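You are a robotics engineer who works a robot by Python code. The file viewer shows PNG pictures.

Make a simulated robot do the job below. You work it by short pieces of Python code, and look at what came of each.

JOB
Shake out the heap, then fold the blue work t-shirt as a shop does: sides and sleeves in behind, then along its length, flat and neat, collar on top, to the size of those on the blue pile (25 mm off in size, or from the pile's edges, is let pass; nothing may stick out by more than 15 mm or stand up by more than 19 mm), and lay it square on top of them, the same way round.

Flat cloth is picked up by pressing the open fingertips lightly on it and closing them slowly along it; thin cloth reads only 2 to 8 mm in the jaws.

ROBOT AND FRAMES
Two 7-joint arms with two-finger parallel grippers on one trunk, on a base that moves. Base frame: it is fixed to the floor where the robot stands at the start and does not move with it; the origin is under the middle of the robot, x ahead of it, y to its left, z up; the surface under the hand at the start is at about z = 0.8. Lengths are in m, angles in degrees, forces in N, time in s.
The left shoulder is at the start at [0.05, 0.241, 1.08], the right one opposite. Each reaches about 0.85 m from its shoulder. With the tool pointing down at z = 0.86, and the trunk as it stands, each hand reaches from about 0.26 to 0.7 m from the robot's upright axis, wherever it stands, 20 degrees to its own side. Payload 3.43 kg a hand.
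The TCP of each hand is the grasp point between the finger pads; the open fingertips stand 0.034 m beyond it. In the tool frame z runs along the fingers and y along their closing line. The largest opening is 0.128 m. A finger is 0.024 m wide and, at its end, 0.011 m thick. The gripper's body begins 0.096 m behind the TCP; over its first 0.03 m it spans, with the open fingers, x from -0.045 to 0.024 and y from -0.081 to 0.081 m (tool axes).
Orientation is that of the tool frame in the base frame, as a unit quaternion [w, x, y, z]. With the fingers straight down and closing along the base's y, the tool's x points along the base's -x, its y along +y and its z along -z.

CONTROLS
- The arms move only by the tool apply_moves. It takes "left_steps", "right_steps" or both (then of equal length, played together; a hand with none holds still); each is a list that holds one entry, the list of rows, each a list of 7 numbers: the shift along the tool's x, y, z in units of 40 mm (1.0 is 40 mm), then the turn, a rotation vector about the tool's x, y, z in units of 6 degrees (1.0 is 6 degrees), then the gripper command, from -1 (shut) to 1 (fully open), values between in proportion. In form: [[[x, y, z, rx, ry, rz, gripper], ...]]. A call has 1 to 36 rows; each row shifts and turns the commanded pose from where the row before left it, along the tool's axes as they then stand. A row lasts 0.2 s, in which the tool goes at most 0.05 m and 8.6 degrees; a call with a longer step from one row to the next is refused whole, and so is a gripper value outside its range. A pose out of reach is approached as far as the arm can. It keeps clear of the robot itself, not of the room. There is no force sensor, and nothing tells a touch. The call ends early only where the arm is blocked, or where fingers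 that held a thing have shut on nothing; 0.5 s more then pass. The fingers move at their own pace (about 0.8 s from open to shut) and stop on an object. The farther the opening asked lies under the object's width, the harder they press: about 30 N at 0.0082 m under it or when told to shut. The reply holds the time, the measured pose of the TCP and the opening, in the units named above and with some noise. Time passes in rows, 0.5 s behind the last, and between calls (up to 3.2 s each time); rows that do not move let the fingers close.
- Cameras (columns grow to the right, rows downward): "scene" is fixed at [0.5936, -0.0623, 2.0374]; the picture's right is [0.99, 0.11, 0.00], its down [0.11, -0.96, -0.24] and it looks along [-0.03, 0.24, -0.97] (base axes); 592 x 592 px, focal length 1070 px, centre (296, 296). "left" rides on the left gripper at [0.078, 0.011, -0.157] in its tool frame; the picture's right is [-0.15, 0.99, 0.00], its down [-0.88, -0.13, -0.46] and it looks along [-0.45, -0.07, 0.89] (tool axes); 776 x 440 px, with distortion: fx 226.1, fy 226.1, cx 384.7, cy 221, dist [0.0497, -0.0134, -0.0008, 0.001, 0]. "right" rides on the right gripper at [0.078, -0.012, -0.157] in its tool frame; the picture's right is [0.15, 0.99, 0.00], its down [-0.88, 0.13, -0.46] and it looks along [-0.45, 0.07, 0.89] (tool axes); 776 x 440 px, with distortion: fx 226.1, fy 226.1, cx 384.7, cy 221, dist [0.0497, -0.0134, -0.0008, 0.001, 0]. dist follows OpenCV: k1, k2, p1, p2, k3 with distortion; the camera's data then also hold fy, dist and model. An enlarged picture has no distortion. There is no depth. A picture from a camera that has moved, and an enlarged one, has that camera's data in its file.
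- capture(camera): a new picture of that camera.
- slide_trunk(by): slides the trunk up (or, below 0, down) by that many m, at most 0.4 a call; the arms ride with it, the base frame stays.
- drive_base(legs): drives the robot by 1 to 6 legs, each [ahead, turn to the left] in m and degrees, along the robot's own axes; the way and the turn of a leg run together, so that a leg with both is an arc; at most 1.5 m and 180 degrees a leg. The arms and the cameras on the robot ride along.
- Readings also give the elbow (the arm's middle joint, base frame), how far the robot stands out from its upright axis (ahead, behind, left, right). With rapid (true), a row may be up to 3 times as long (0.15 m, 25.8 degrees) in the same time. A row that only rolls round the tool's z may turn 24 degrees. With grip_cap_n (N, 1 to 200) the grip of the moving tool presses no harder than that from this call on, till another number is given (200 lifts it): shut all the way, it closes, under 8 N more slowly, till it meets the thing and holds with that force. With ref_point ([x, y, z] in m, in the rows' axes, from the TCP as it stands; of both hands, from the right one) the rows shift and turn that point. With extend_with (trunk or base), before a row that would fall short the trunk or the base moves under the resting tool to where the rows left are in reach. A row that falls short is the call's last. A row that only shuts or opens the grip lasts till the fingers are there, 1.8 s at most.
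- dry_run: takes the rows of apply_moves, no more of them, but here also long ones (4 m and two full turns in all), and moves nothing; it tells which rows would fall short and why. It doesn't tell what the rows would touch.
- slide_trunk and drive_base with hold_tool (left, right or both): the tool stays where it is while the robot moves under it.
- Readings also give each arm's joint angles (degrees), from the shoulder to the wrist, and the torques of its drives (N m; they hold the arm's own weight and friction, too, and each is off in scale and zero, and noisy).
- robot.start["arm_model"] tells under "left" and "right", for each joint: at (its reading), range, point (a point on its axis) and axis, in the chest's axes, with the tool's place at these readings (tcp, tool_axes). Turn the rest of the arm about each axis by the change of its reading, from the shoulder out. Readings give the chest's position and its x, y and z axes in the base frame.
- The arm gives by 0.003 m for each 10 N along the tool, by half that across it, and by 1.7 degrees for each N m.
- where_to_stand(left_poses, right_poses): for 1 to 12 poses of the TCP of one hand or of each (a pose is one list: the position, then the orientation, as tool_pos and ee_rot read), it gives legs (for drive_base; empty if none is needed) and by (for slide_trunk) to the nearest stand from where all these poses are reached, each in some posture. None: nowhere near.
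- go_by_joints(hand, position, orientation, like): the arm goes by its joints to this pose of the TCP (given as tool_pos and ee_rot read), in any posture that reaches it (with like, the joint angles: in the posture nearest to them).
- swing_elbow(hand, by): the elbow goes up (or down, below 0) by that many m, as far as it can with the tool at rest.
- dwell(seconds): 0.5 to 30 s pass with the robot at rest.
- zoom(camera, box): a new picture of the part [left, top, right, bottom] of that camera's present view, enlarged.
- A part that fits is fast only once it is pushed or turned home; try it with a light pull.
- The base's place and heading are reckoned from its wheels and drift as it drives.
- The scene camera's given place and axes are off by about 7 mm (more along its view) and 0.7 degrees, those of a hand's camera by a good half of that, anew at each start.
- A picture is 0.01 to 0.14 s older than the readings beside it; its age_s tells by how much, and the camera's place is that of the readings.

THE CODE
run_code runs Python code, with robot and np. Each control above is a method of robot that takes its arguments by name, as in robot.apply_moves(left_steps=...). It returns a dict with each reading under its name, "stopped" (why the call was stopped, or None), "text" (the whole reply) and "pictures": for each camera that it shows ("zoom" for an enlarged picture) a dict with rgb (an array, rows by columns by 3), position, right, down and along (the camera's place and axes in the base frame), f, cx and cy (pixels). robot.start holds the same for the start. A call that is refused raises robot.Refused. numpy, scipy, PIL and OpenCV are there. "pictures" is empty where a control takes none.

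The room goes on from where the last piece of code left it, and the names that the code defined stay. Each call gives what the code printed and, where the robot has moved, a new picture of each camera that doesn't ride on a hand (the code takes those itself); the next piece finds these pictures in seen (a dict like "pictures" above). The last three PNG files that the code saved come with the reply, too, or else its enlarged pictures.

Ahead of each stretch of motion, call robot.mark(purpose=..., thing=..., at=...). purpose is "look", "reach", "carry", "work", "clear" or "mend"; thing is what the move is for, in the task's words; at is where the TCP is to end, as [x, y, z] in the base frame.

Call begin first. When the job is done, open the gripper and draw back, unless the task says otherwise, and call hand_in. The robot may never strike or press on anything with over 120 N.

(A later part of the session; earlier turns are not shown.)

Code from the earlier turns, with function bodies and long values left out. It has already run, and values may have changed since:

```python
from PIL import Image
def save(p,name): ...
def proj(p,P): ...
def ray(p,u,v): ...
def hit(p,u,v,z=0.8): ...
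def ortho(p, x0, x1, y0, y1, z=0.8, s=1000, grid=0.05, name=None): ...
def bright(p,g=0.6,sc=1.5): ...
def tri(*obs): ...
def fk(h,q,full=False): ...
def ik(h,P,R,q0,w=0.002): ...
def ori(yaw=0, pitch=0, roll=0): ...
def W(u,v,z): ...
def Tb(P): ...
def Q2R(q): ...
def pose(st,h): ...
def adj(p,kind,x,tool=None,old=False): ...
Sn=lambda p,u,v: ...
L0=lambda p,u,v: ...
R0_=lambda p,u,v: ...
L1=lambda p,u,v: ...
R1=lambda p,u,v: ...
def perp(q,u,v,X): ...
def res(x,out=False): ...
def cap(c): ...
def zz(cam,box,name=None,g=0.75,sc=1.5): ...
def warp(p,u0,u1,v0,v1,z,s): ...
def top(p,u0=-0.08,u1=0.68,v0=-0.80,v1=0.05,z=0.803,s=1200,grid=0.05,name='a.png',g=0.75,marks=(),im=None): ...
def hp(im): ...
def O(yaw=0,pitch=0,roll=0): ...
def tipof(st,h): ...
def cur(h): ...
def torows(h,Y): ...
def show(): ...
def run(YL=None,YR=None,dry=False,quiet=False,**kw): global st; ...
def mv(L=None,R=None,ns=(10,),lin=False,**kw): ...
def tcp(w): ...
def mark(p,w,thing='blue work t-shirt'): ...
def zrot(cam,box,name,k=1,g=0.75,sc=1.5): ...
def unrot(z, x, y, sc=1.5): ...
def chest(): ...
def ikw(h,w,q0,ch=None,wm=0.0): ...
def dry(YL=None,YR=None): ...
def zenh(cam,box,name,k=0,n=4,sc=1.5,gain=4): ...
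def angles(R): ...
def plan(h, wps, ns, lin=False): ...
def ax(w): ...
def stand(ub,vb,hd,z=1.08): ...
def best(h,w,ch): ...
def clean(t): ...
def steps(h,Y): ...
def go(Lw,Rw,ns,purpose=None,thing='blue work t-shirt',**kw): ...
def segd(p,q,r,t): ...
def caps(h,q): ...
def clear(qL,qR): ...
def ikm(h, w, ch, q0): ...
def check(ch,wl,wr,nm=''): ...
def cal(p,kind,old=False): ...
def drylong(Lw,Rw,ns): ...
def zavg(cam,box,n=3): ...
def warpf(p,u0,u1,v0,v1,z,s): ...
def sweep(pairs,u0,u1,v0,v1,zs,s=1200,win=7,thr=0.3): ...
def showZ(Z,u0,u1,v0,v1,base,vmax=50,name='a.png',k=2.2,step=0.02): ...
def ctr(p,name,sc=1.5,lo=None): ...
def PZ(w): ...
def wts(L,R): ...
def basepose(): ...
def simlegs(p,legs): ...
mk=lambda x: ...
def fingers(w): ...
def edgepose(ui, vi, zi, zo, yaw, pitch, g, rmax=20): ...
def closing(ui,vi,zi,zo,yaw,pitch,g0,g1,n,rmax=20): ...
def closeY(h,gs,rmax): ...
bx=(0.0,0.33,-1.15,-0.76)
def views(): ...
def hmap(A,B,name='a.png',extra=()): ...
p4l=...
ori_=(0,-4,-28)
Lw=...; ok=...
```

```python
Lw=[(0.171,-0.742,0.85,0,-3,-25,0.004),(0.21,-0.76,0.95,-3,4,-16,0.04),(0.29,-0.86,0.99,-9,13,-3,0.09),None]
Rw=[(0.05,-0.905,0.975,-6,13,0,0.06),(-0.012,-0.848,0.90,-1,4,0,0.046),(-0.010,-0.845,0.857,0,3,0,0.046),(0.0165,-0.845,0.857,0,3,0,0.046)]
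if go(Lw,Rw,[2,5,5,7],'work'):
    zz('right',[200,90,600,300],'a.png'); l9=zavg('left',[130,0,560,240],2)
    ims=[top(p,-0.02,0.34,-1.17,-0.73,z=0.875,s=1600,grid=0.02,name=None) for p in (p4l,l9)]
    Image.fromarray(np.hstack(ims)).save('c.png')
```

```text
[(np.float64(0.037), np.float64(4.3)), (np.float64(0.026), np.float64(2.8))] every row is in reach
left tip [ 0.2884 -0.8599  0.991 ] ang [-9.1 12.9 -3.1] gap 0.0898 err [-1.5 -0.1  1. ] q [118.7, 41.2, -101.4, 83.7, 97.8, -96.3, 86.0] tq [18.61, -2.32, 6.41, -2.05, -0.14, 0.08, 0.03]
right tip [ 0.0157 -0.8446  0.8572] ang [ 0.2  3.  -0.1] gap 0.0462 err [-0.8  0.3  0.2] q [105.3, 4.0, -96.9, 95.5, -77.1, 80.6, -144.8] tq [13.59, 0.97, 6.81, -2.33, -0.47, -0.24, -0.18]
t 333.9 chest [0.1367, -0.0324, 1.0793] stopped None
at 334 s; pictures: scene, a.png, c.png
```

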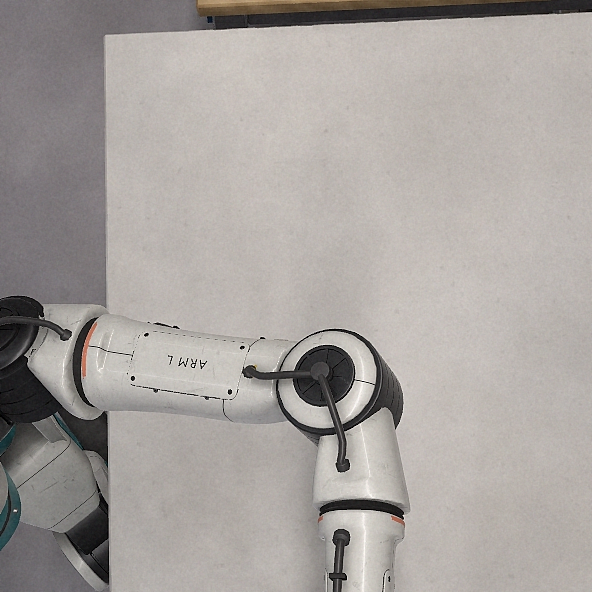

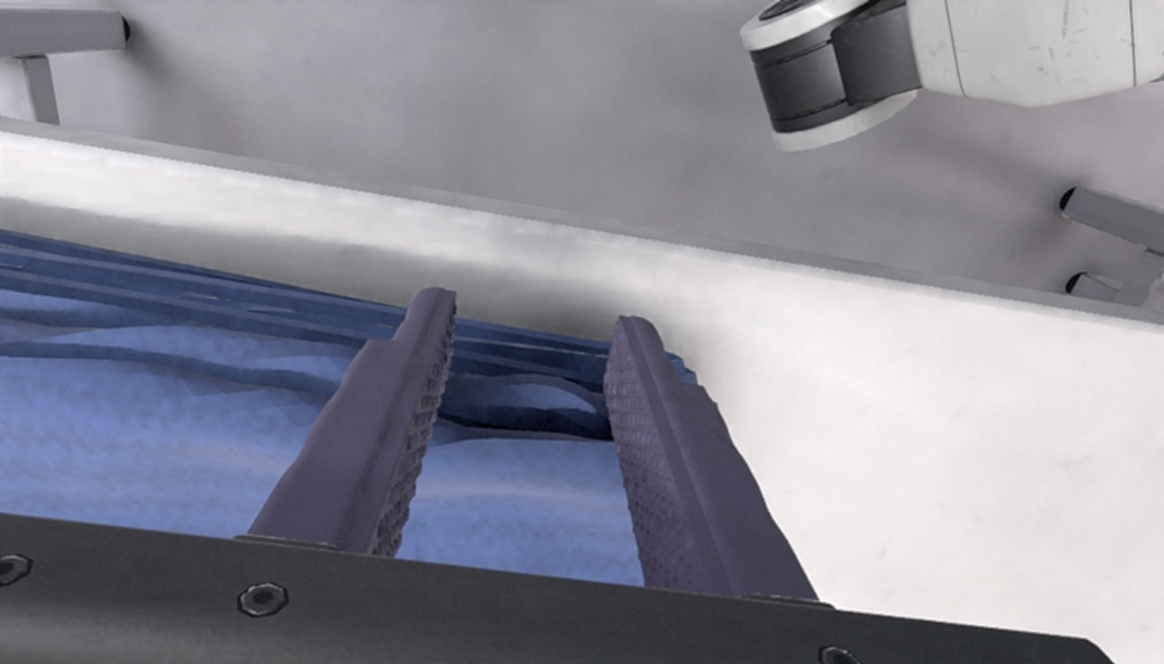

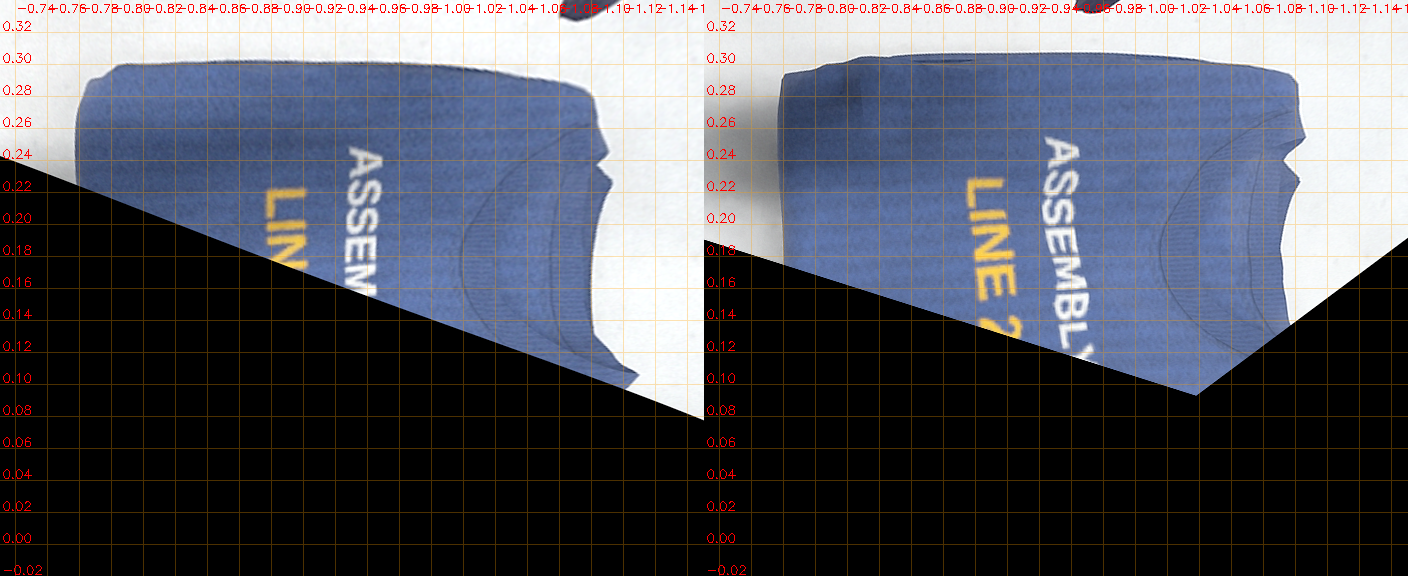

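```python
Rw=[(-0.005,-0.845,0.862,0,3,0,0.046),(0.005,-0.85,0.93,-1,8,0,0.07),(0.055,-0.865,0.995,-2,16,0,0.11)]
if go(None,Rw,[3,3,4],'clear'):
    V5=views(); r5=zavg('right',[120,20,560,270],2); l5=zavg('left',[130,0,560,240],2)
    Lw=[(0.30,-0.955,1.035,-12,14,-4,0.125)]; Rw=[(0.105,-0.965,1.035,-12,18,0,0.125)]
    if go(Lw,Rw,[5],'clear'):
        V6=views(); Z3=hmap(V5,V6); r6=zavg('right',[190,0,620,245],3); l6=zavg('left',[190,0,600,230],3); Image.fromarray(bright(r6,0.75,1.5)).save('b.png')
        ims=[top(p,-0.02,0.34,-1.17,-0.73,z=0.87,s=1600,grid=0.02,name=None) for p in (l6,r6)]
        Image.fromarray(np.hstack(ims)).save('c.png')
```

```text
[(np.float64(0.028), np.float64(2.7))] every row is in reach
left tip [ 0.2885 -0.8599  0.9908] ang [-9.1 12.9 -3.1] gap 0.0898 err [-1.4 -0.1  0.8] q [118.7, 41.2, -101.4, 83.8, 97.7, -96.2, 86.1] tq [18.92, -2.33, 6.51, -2.21, -0.15, 0.08, 0.06]
right tip [ 0.0544 -0.865   0.9951] ang [-1.7 16.  -0.1] gap 0.1105 err [-0.6 -0.1  0.1] q [114.9, 8.5, -86.0, 91.3, -73.7, 83.2, -147.6] tq [13.11, 1.41, 6.61, -2.34, -0.27, -0.23, -0.14]
t 336.4 chest [0.1369, -0.0324, 1.0796] stopped None
[(np.float64(0.026), np.float64(0.8)), (np.float64(0.029), np.float64(2.5))] every row is in reach
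left tip [ 0.2983 -0.9554  1.0354] ang [-12.   13.7  -3.8] gap 0.1251 err [-1.4 -0.7  0.5] q [116.1, 20.3, -98.6, 50.0, 96.4, -98.3, 70.8] tq [23.16, -0.63, 4.77, -1.86, -0.23, 0.26, 0.08]
right tip [ 0.1049 -0.9652  1.0348] ang [-11.9  17.8   0.4] gap 0.1255 err [-0.  -0.5 -0.1] q [114.8, 4.0, -86.7, 65.8, -75.4, 87.6, -158.0] tq [14.98, 2.29, 5.91, -1.65, -0.25, -0.33, -0.1]
t 337.8 chest [0.1369, -0.0324, 1.0796] stopped None
at 338 s; pictures: scene, a.png, b.png, c.png
```

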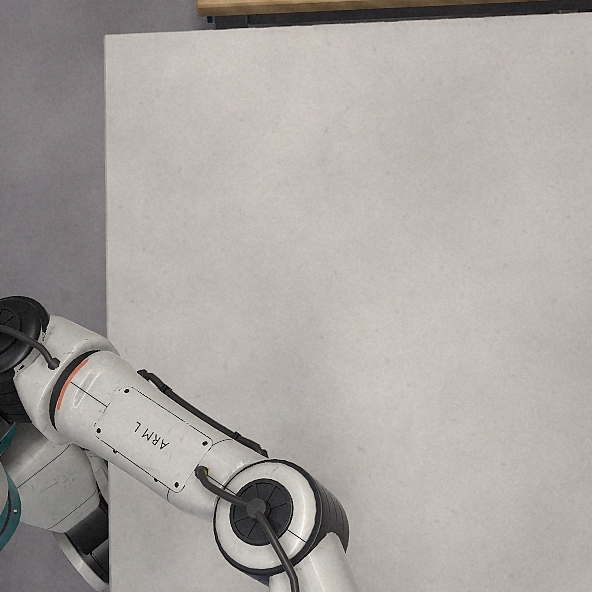

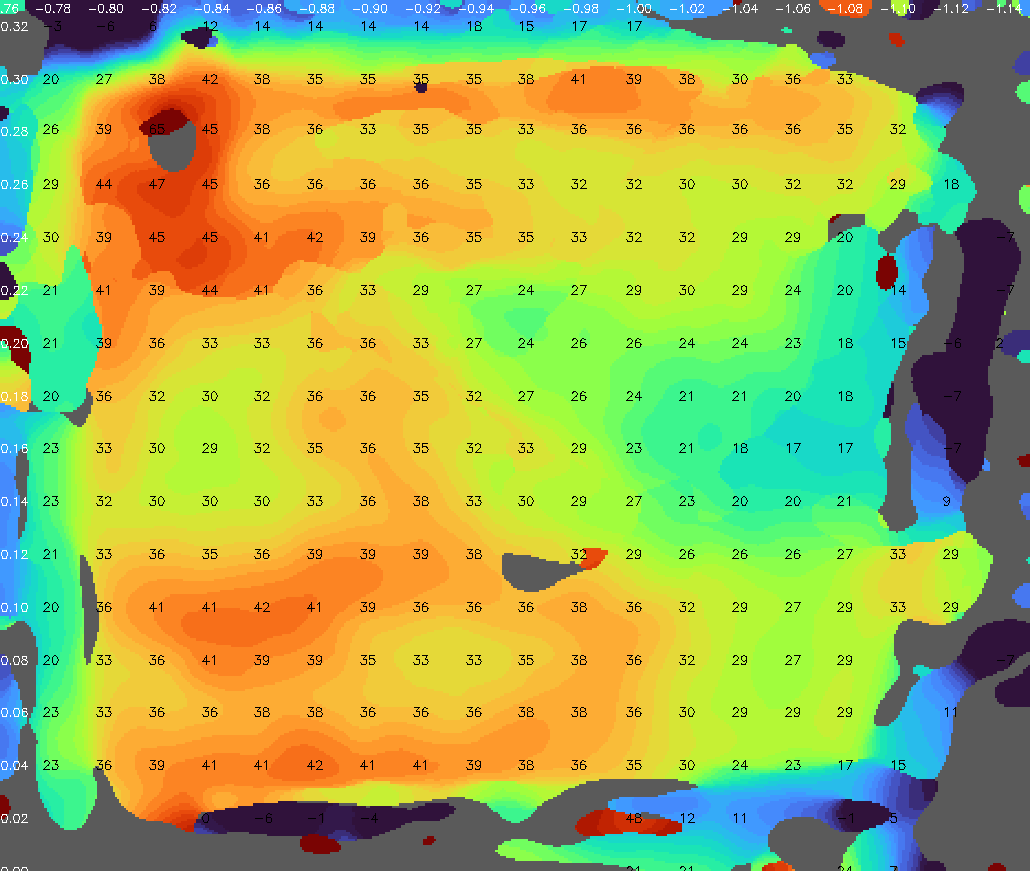

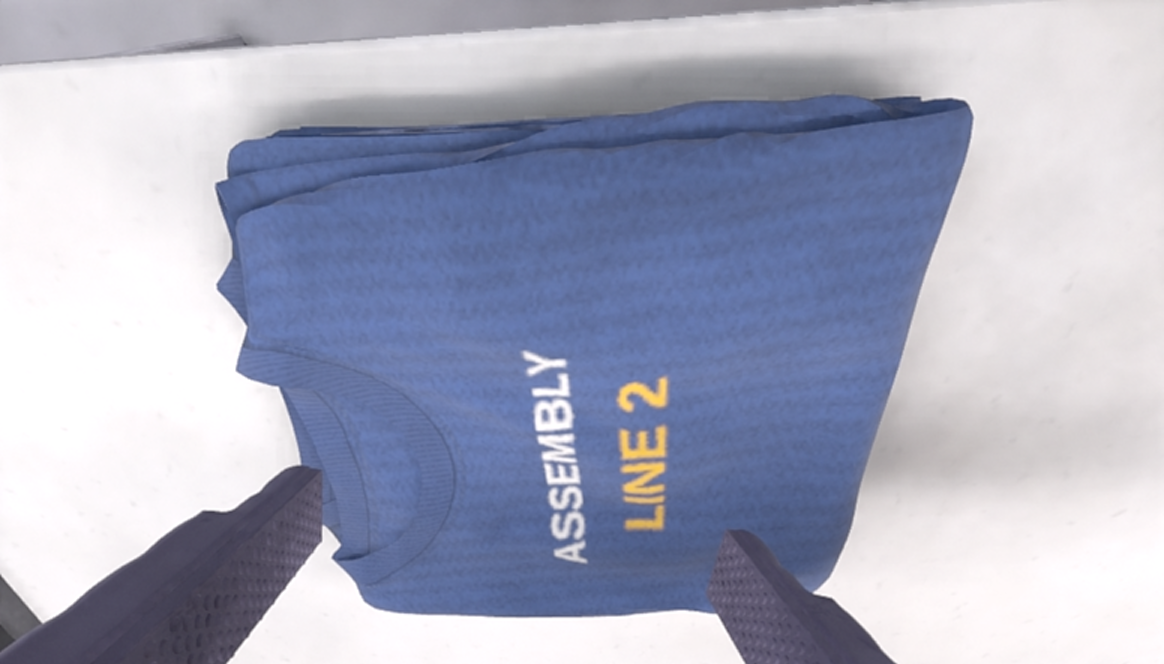

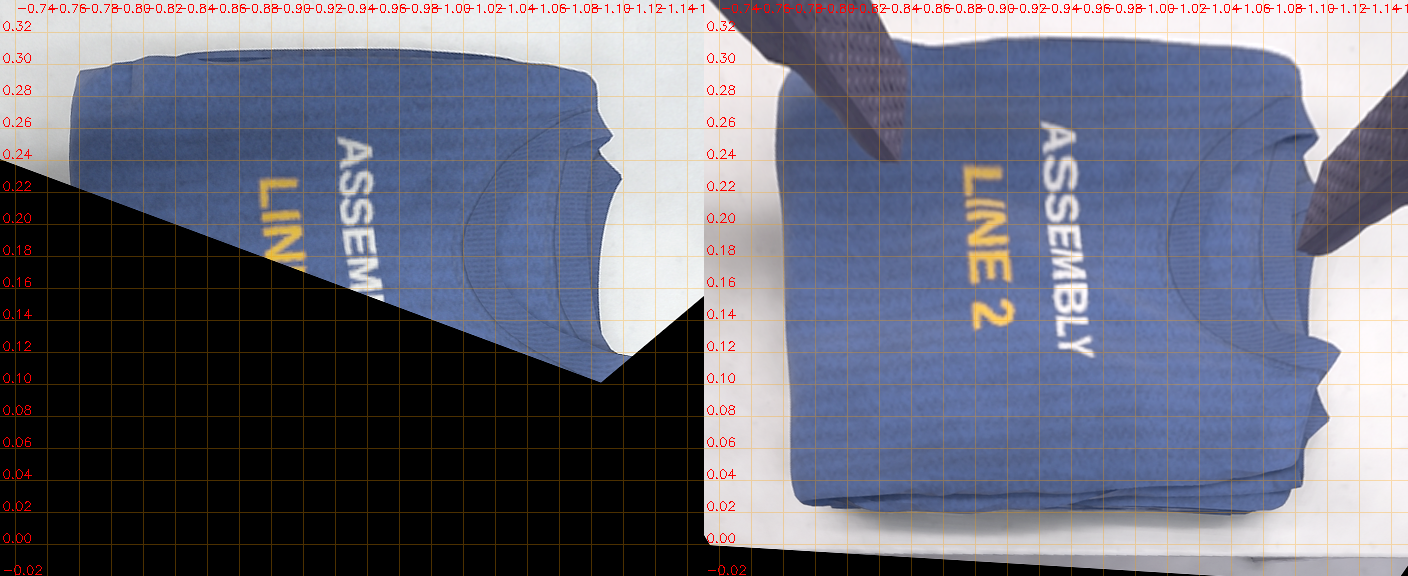

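```python
Lw=[(0.263,-0.836,0.93,-55,8,0,0.03),(0.262,-0.832,0.864,-60,6,0,0.03),None,(0.262,-0.836,0.92,-55,7,0,0.04),(0.265,-0.85,1.0,-30,11,0,0.11)]
if go(Lw,None,[9,5,6,3,5],'work'):
    V7=views()
    Lw=[(0.305,-0.90,1.05,-16,15,-4,0.125)]
    if go(Lw,None,[4],'clear'):
        V8=views(); Z4=hmap(V7,V8,extra=[(V7['la'],V8['ra']),(V7['lb'],V8['rb']),(V7['la'],V8['rb']),(V8['la'],V8['rb']),(V5['ra'],V8['ra']),(V5['rb'],V8['rb'])])
        l8=zavg('left',[190,0,600,230],3); r8=zavg('right',[190,0,620,245],2); Image.fromarray(bright(l8,0.7,1.5)).save('b.png')
        ims=[top(p,-0.02,0.34,-1.17,-0.73,z=0.87,s=1600,grid=0.02,name=None) for p in (l8,r8)]
        Image.fromarray(np.hstack(ims)).save('c.png')
```

```text
[(np.float64(0.025), np.float64(6.9))] every row is in reach
left tip [ 0.2643 -0.85    1.002 ] ang [-29.9  10.9   0.1] gap 0.1098 err [-0.7 -0.2  2. ] q [119.3, 42.4, -98.5, 86.6, 100.6, -98.7, 67.6] tq [18.2, -2.75, 6.58, -2.22, -0.07, 0.01, 0.07]
right tip [ 0.1048 -0.965   1.0349] ang [-11.9  17.9   0.3] gap 0.1255 err [-0.2 -0.3 -0.1] q [114.9, 4.0, -86.6, 65.9, -75.4, 87.6, -157.9] tq [14.62, 2.24, 5.89, -1.85, -0.1, -0.21, -0.12]
t 343.8 chest [0.1369, -0.0324, 1.0787] stopped None
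[(np.float64(0.023), np.float64(4.5))] every row is in reach
left tip [ 0.3043 -0.9     1.0516] ang [-16.   14.9  -4.1] gap 0.1248 err [-0.6 -0.   1.6] q [120.2, 32.6, -97.6, 67.1, 96.9, -99.6, 71.8] tq [19.95, -1.63, 5.93, -1.63, -0.24, 0.32, 0.05]
right tip [ 0.1049 -0.9649  1.0349] ang [-11.9  17.9   0.2] gap 0.1255 err [-0.1 -0.1 -0.1] q [114.9, 4.0, -86.7, 65.9, -75.5, 87.6, -157.9] tq [14.7, 2.23, 6.01, -2.16, -0.14, -0.22, -0.15]
t 345.0 chest [0.137, -0.0322, 1.0787] stopped None
at 345 s; pictures: scene, a.png, b.png, c.png
```

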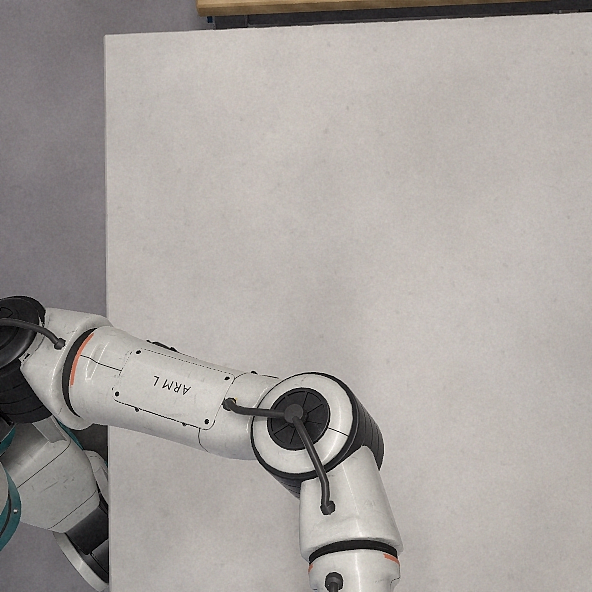

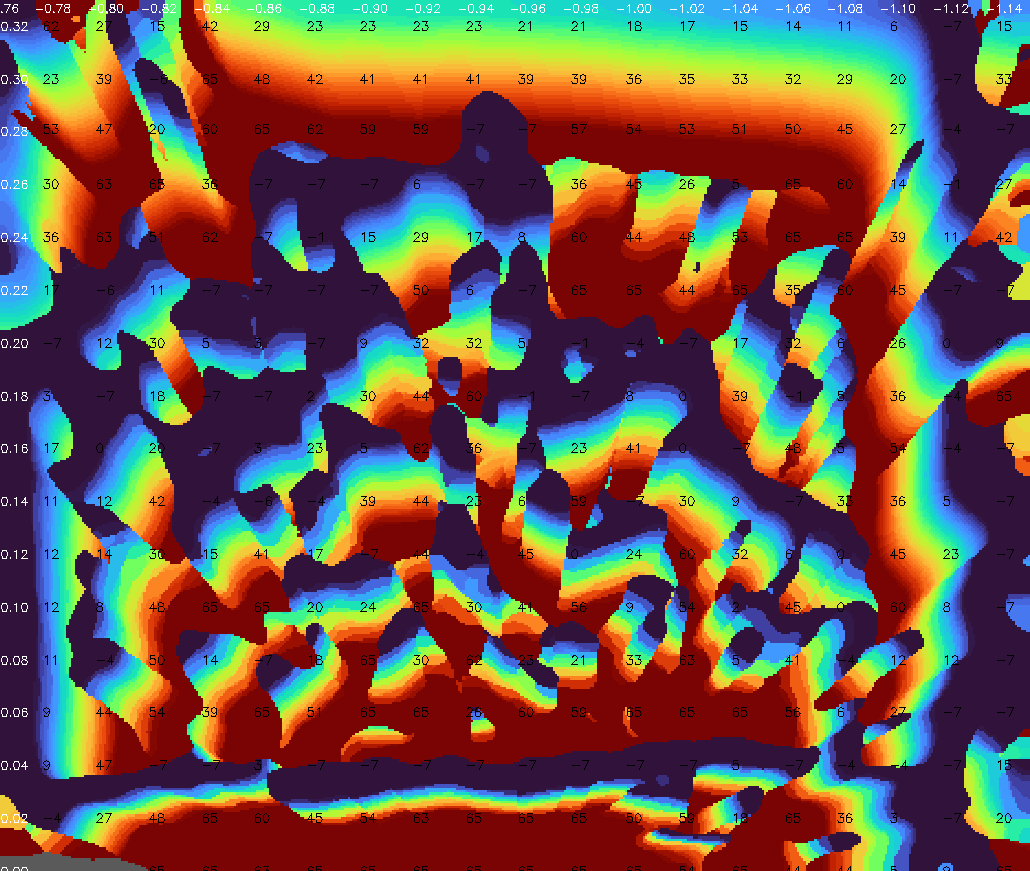

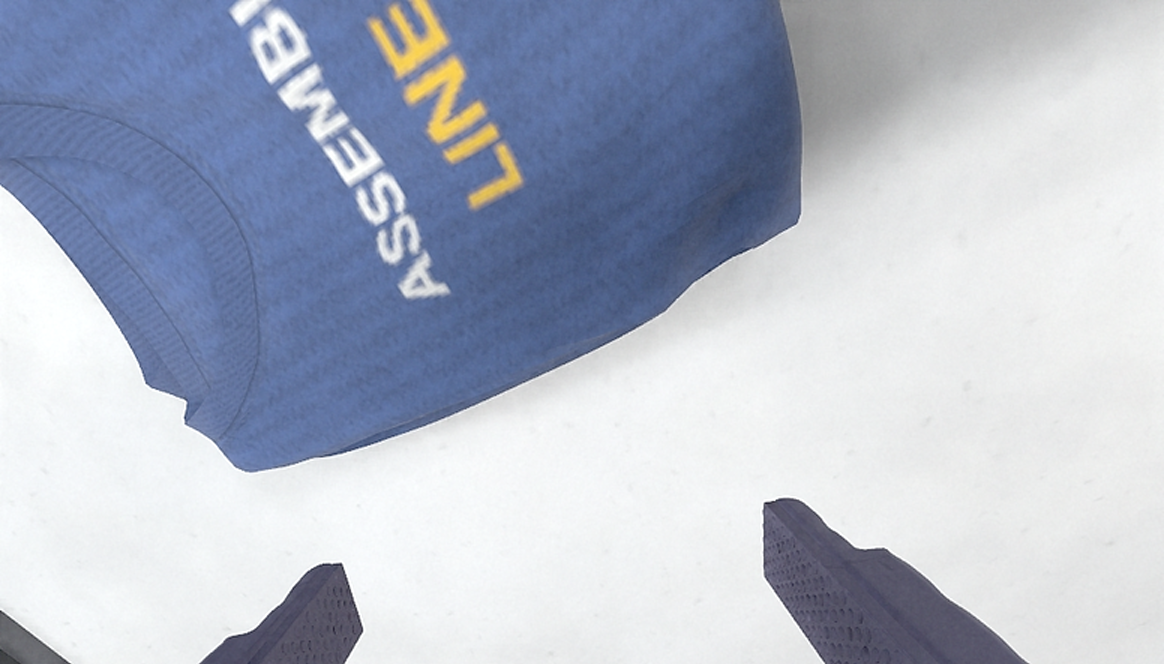

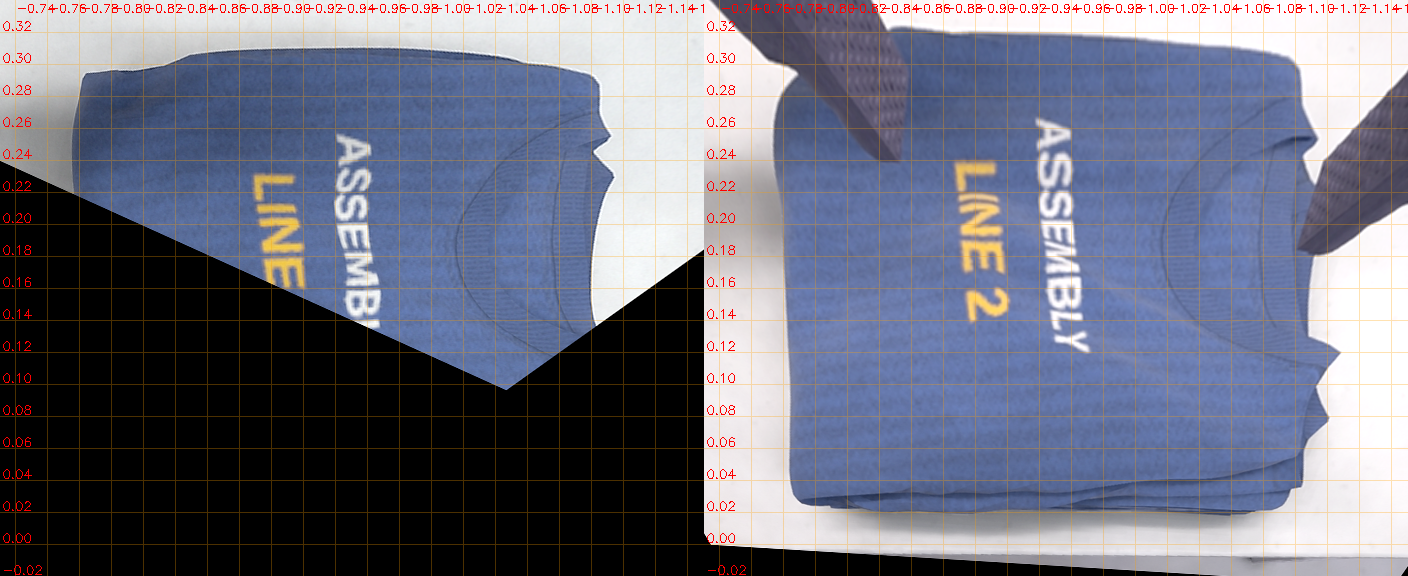

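```python
lf=zavg('left',[330,0,520,170],4); rf=zavg('right',[380,120,560,260],4)
prs=[(V7[a],V8[b_]) for a in ('la','lb') for b_ in ('la','lb')]+[(V7['la'],lf),(V7['lb'],lf),(lf,rf),(V7['lb'],rf),(V7['la'],V8['ra']),(V7['la'],V8['rb']),(V7['lb'],V8['rb']),(V8['la'],V8['ra']),(V8['la'],V8['rb'])]
Z4,Sc=sweep(prs,*bx,np.arange(0.84,0.912,0.0015),thr=0.5); showZ(Z4,*bx,0.847,vmax=55,name='a.png'); Image.fromarray(bright(lf,0.7,1.5)).save('b.png'); Image.fromarray(bright(rf,0.75,1.5)).save('c.png')
```

```text
at 345 s; pictures: a.png, b.png, c.png
```

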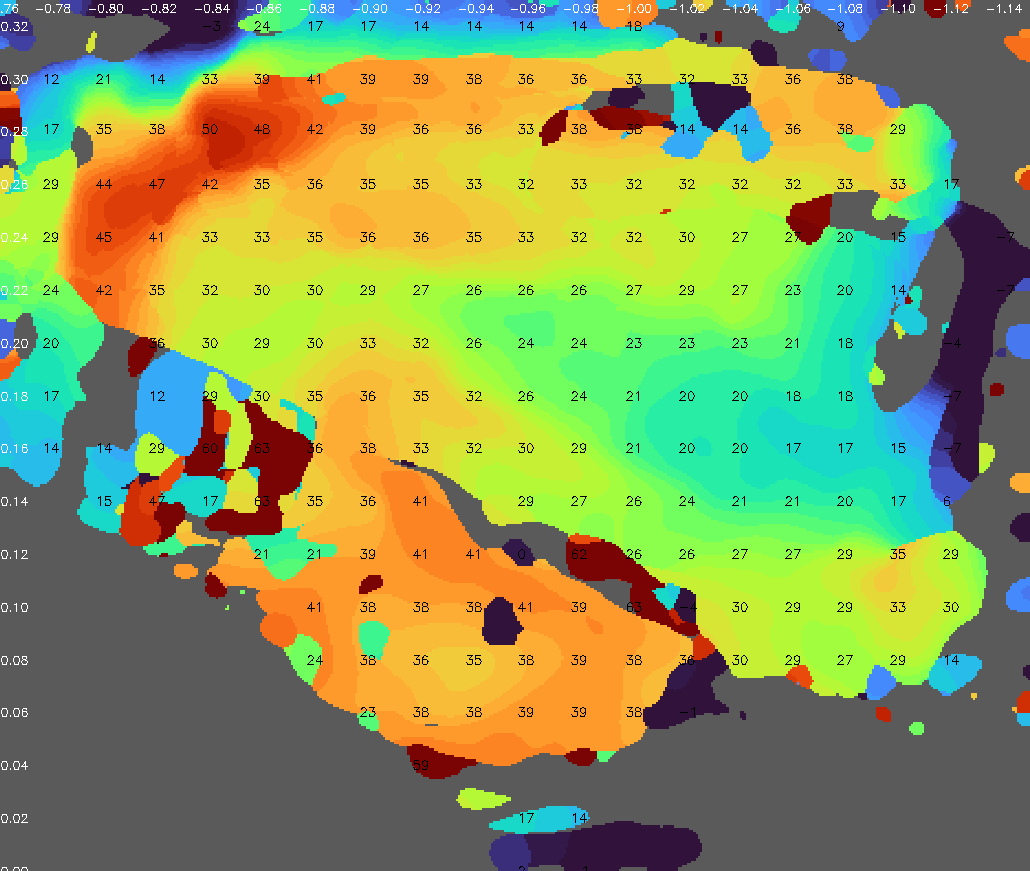

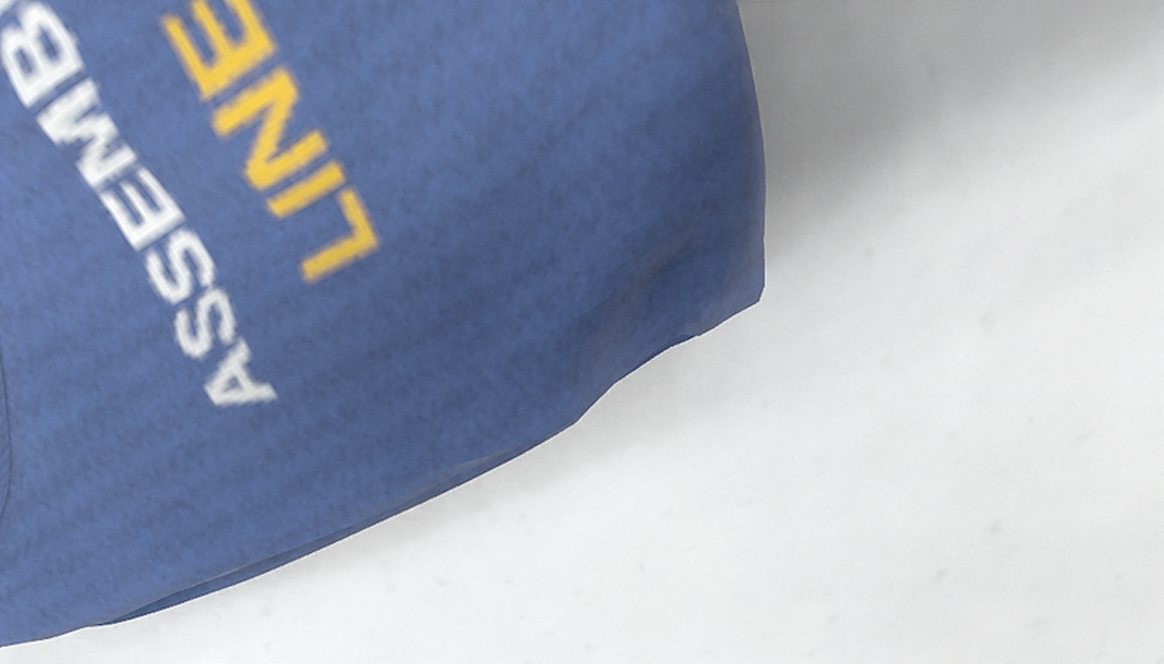

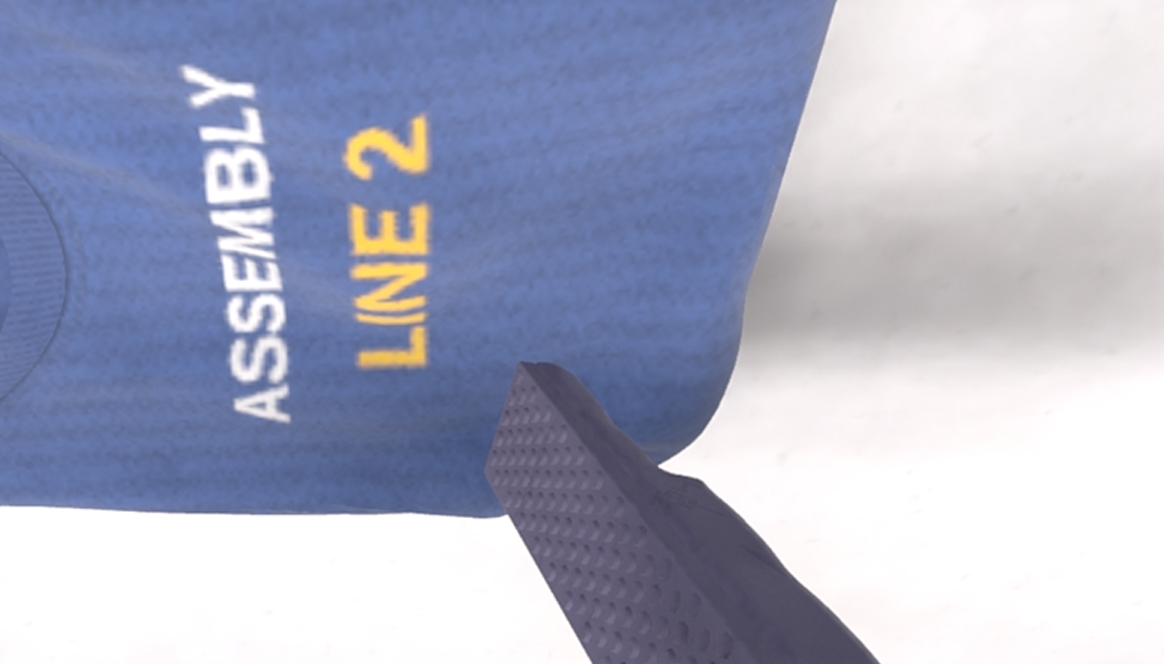

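```python
d=np.array([np.sin(np.radians(55)),np.cos(np.radians(55))]); c0=np.array([0.2655,-0.8285]); c1_=c0+d*0.009
Lw=[(*c0,0.925,-53,6,0,0.036),(*c0,0.8665,-55,4,0,0.036),(*c1_,0.8665,-55,4,0,0.054),None,(*c1_,0.915,-55,5,0,0.054),(0.27,-0.845,0.99,-35,10,0,0.054)]
if go(Lw,None,[8,5,6,3,3,5],'work'):
    l1=zavg('left',[300,20,520,240],4); rf=zavg('right',[380,120,560,260],4); rg=zavg('right',[330,120,510,260],4)
    Z5,Sc=sweep([(l1,rf),(l1,rg)],*bx,np.arange(0.84,0.912,0.0015),thr=0.45); showZ(Z5,*bx,0.847,vmax=55,name='a.png'); Image.fromarray(bright(l1,0.7,1.5)).save('b.png'); Image.fromarray(bright(rf,0.75,1.5)).save('c.png')
```

```text
[(np.float64(0.025), np.float64(6.9))] every row is in reach
left tip [ 0.2699 -0.845   0.9916] ang [-35.2   9.8  -0.1] gap 0.0537 err [ 0.1 -0.   1.6] q [117.8, 44.6, -98.1, 87.2, 100.5, -97.7, 61.1] tq [18.07, -2.46, 6.61, -1.95, -0.12, 0.15, 0.05]
right tip [ 0.1047 -0.9652  1.0349] ang [-11.9  17.9   0.3] gap 0.1255 err [-0.2 -0.5 -0.1] q [114.8, 4.1, -86.7, 66.0, -75.5, 87.5, -157.8] tq [15.12, 1.9, 6.38, -1.73, -0.15, -0.23, -0.17]
t 352.4 chest [0.1369, -0.0325, 1.0797] stopped None
at 352 s; pictures: scene, a.png, b.png, c.png
```

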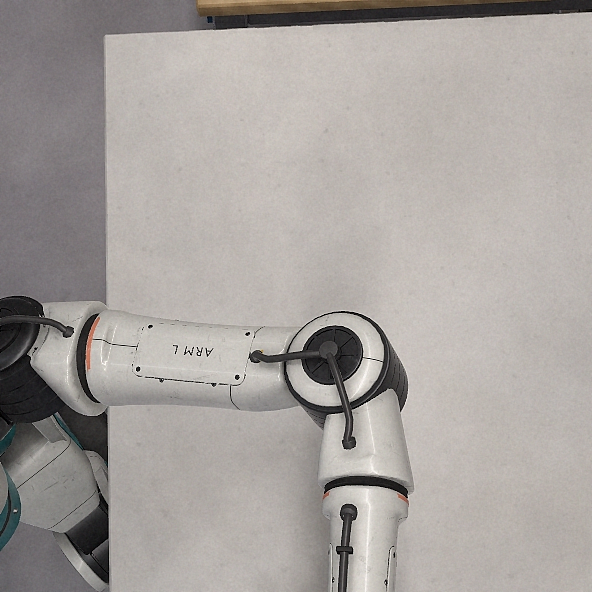

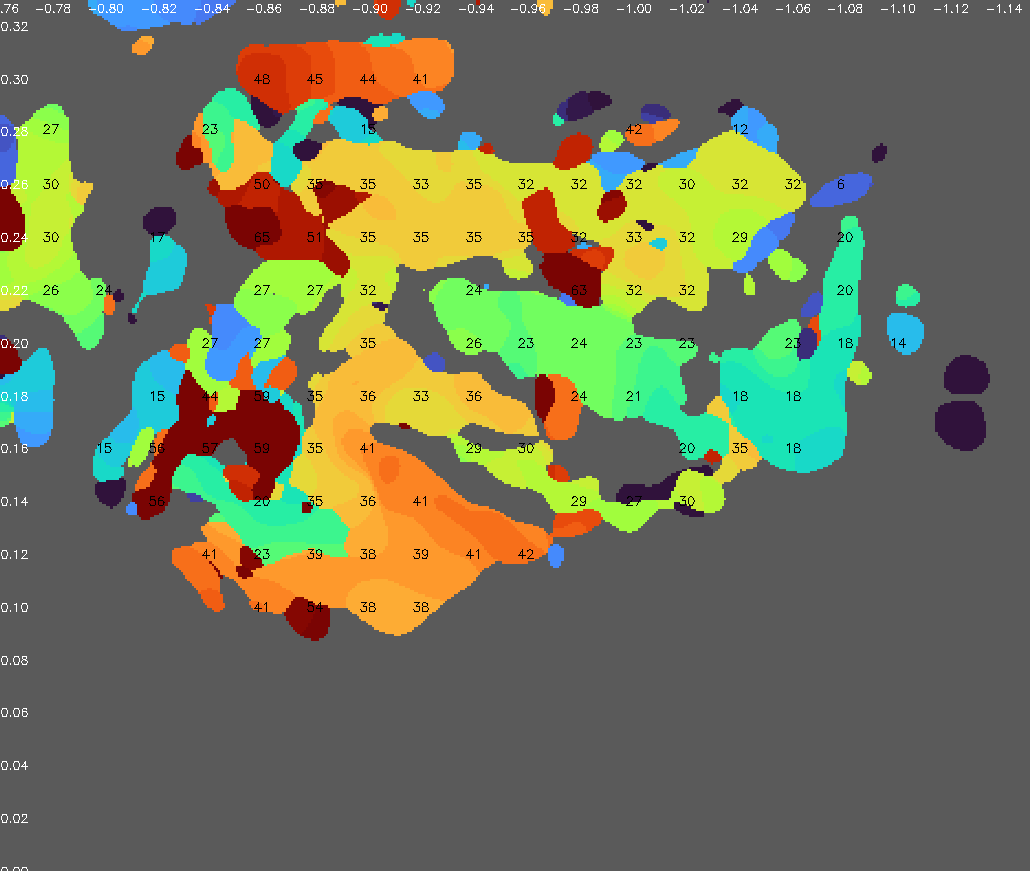

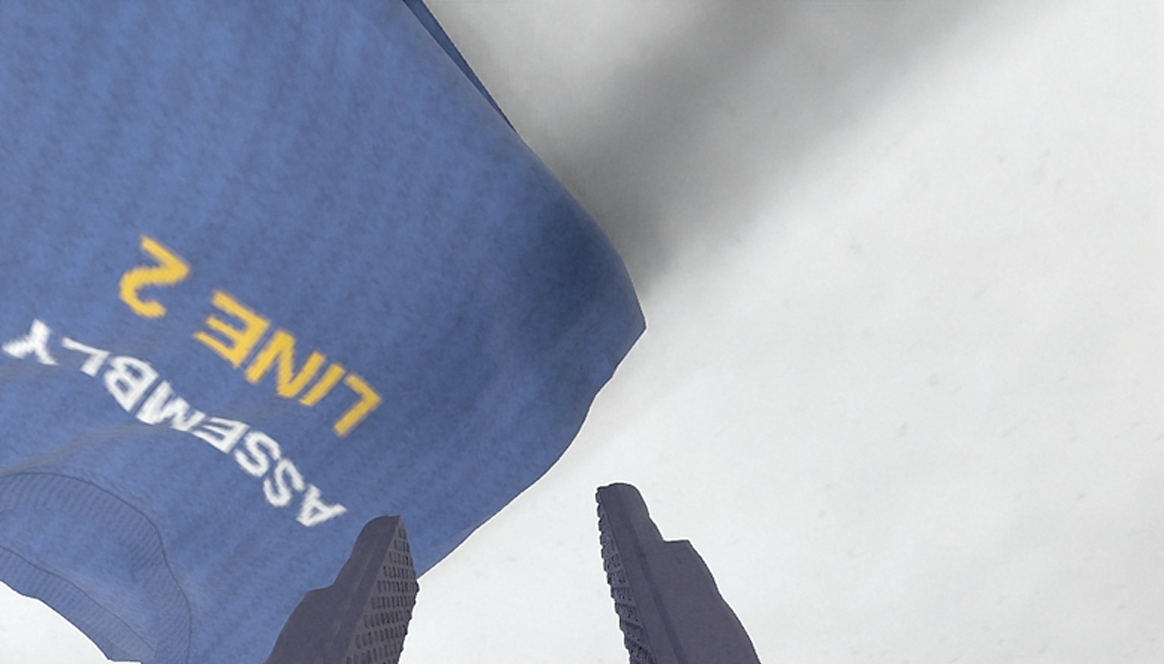

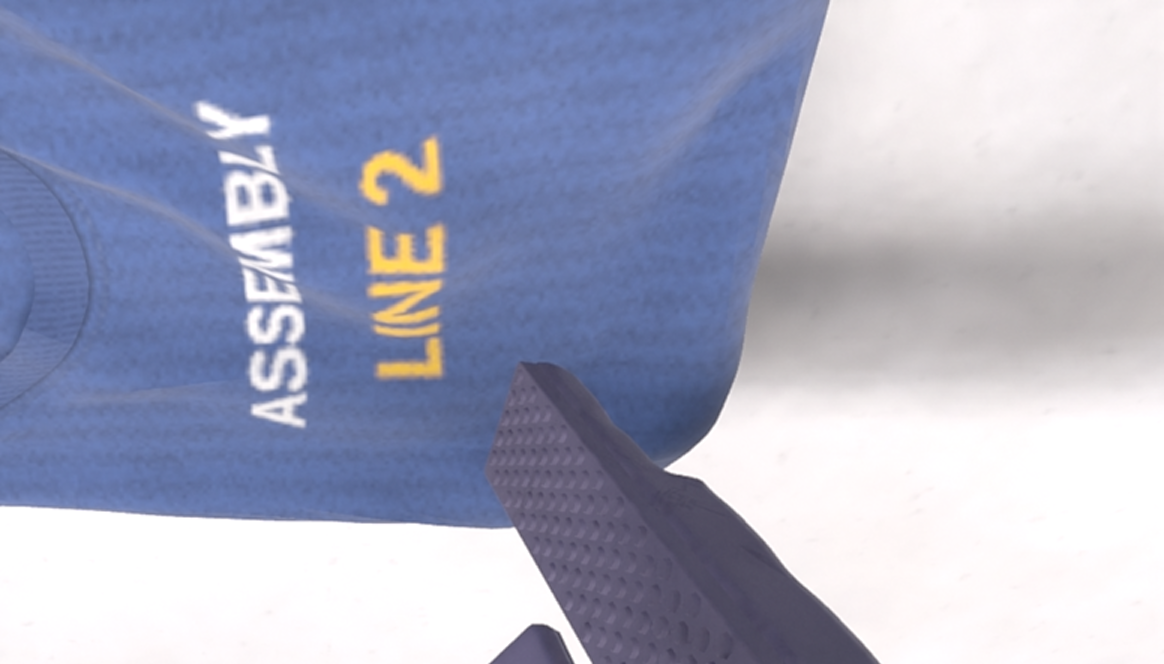

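```python
V9=views()
Lw=[(0.305,-0.90,1.05,-16,15,-4,0.11)]
if go(Lw,None,[4],'clear'):
    V10=views(); lf=zavg('left',[330,0,520,170],4)
    prs=[(V9[a],V10[b_]) for a in ('la','lb') for b_ in ('la','lb')]+[(l1,lf),(l1,V10['la']),(V9['la'],lf),(V9['la'],V10['ra']),(V9['la'],V10['rb']),(V10['la'],V10['ra']),(V10['la'],V10['rb'])]
    Z6,Sc=sweep(prs,*bx,np.arange(0.84,0.912,0.0015),thr=0.5); showZ(Z6,*bx,0.847,vmax=55,name='a.png')
    l8=zavg('left',[190,0,600,230],3); r8=zavg('right',[190,0,620,245],2); Image.fromarray(bright(r8,0.75,1.5)).save('b.png')
    ims=[top(p,-0.02,0.34,-1.17,-0.73,z=0.87,s=1600,grid=0.02,name=None) for p in (l8,r8)]
    Image.fromarray(np.hstack(ims)).save('c.png')
```

```text
[(np.float64(0.026), np.float64(6.0))] every row is in reach
left tip [ 0.3043 -0.9003  1.0516] ang [-15.7  14.6  -3.9] gap 0.1102 err [-0.5 -0.5  1.6] q [119.9, 32.5, -97.4, 66.7, 96.8, -99.9, 71.8] tq [21.0, -1.57, 5.53, -1.41, -0.22, 0.2, 0.1]
right tip [ 0.1047 -0.9652  1.0348] ang [-11.9  17.9   0.2] gap 0.1255 err [-0.2 -0.4 -0.2] q [114.8, 4.1, -86.7, 66.1, -75.5, 87.5, -157.8] tq [14.67, 2.12, 5.74, -2.14, -0.12, -0.17, -0.12]
t 353.6 chest [0.1369, -0.0324, 1.0797] stopped None
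at 354 s; pictures: scene, a.png, b.png, c.png
```

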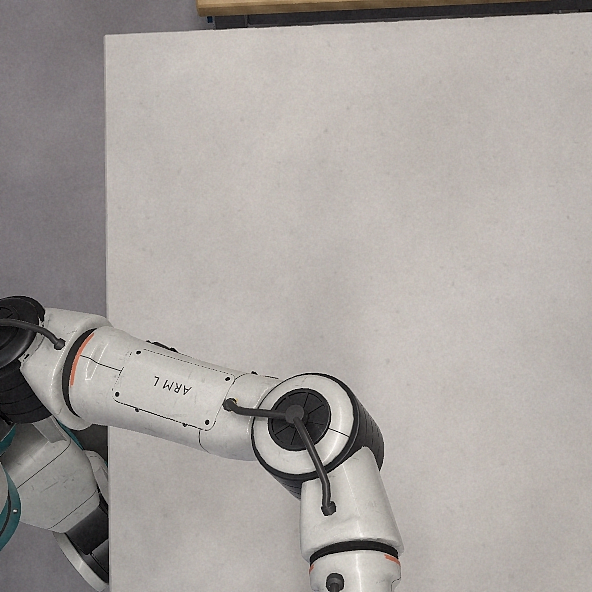

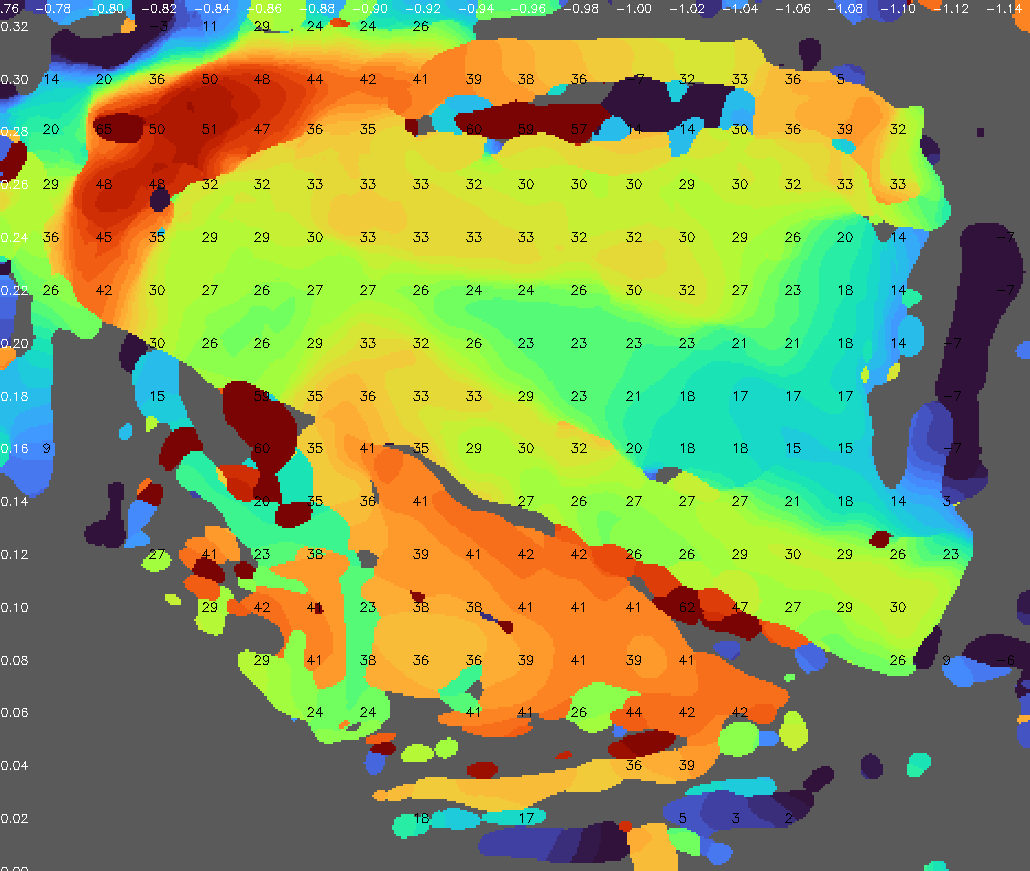

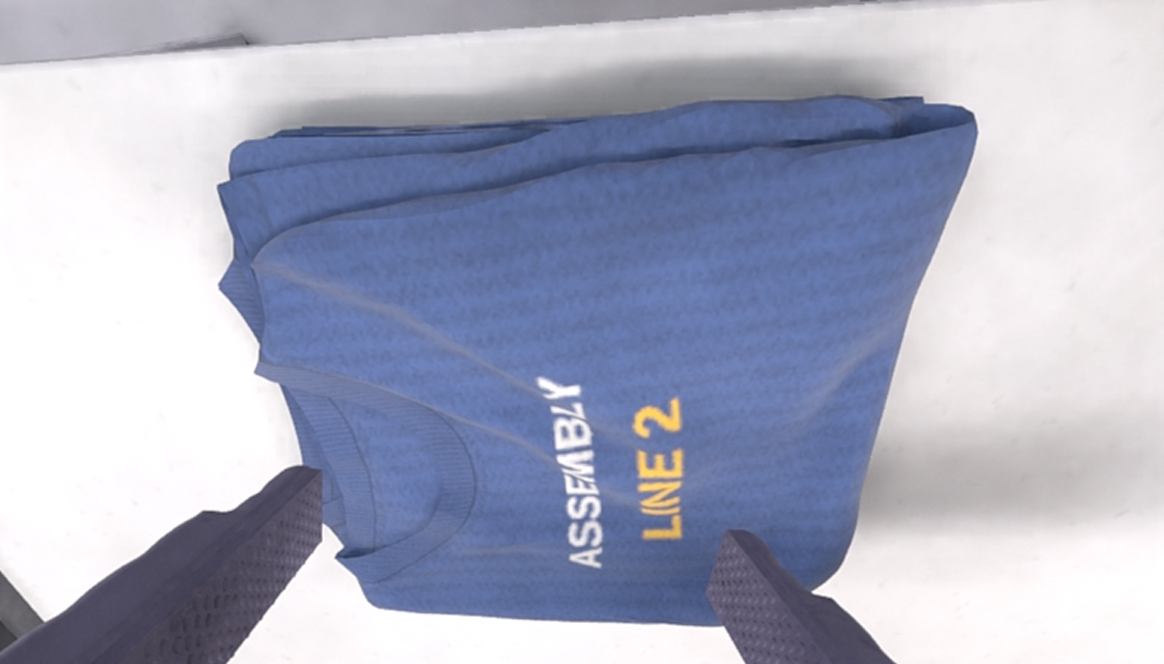

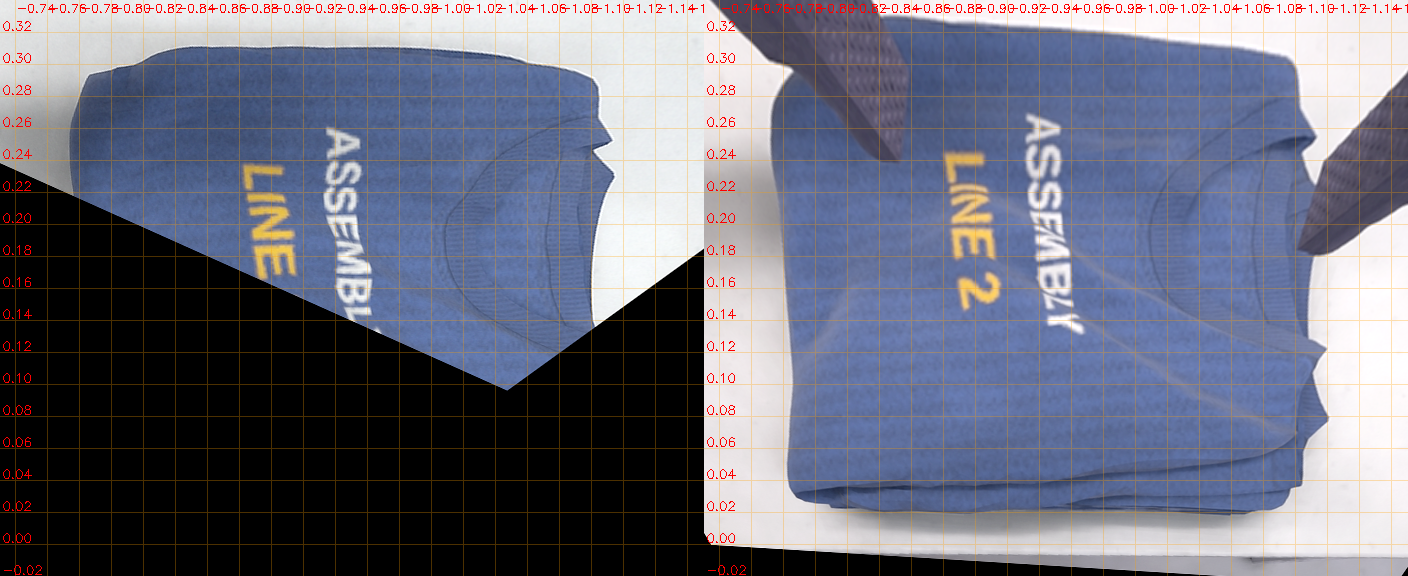

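```python
Rw=[(0.097,-1.066,0.925,-17,18,0,0.004),(0.097,-1.070,0.8682,-18,18,0,0.004),(0.075,-1.083,0.8680,-18,18,0,0.004)]
if go(None,Rw,[7,5,7],'mend'):
    l8=zavg('left',[130,0,600,230],3); zz('right',[260,60,560,260],'a.png'); Image.fromarray(bright(l8,0.7,1.5)).save('b.png')
    ims=[top(p,-0.02,0.34,-1.17,-0.73,z=0.87,s=1600,grid=0.02,name=None) for p in (l6,l8)]
    Image.fromarray(np.hstack(ims)).save('c.png')
```

```text
[(np.float64(0.029), np.float64(1.0))] every row is in reach
left tip [ 0.3042 -0.8996  1.0515] ang [-15.8  14.8  -4. ] gap 0.1102 err [-0.8  0.3  1.5] q [120.0, 32.6, -97.4, 67.0, 96.7, -99.8, 71.8] tq [20.32, -2.1, 5.72, -1.78, -0.16, 0.19, 0.03]
right tip [ 0.0766 -1.0808  0.8703] ang [-17.8  18.4   0.3] gap 0.0296 err [0.9 2.2 2.3] q [99.6, 15.8, -96.7, 70.9, -85.4, 71.5, -161.2] tq [13.64, 2.16, 4.7, -1.78, -0.59, 0.47, -0.23]
t 357.8 chest [0.1367, -0.0319, 1.0789] stopped None
at 358 s; pictures: scene, a.png, b.png, c.png
```

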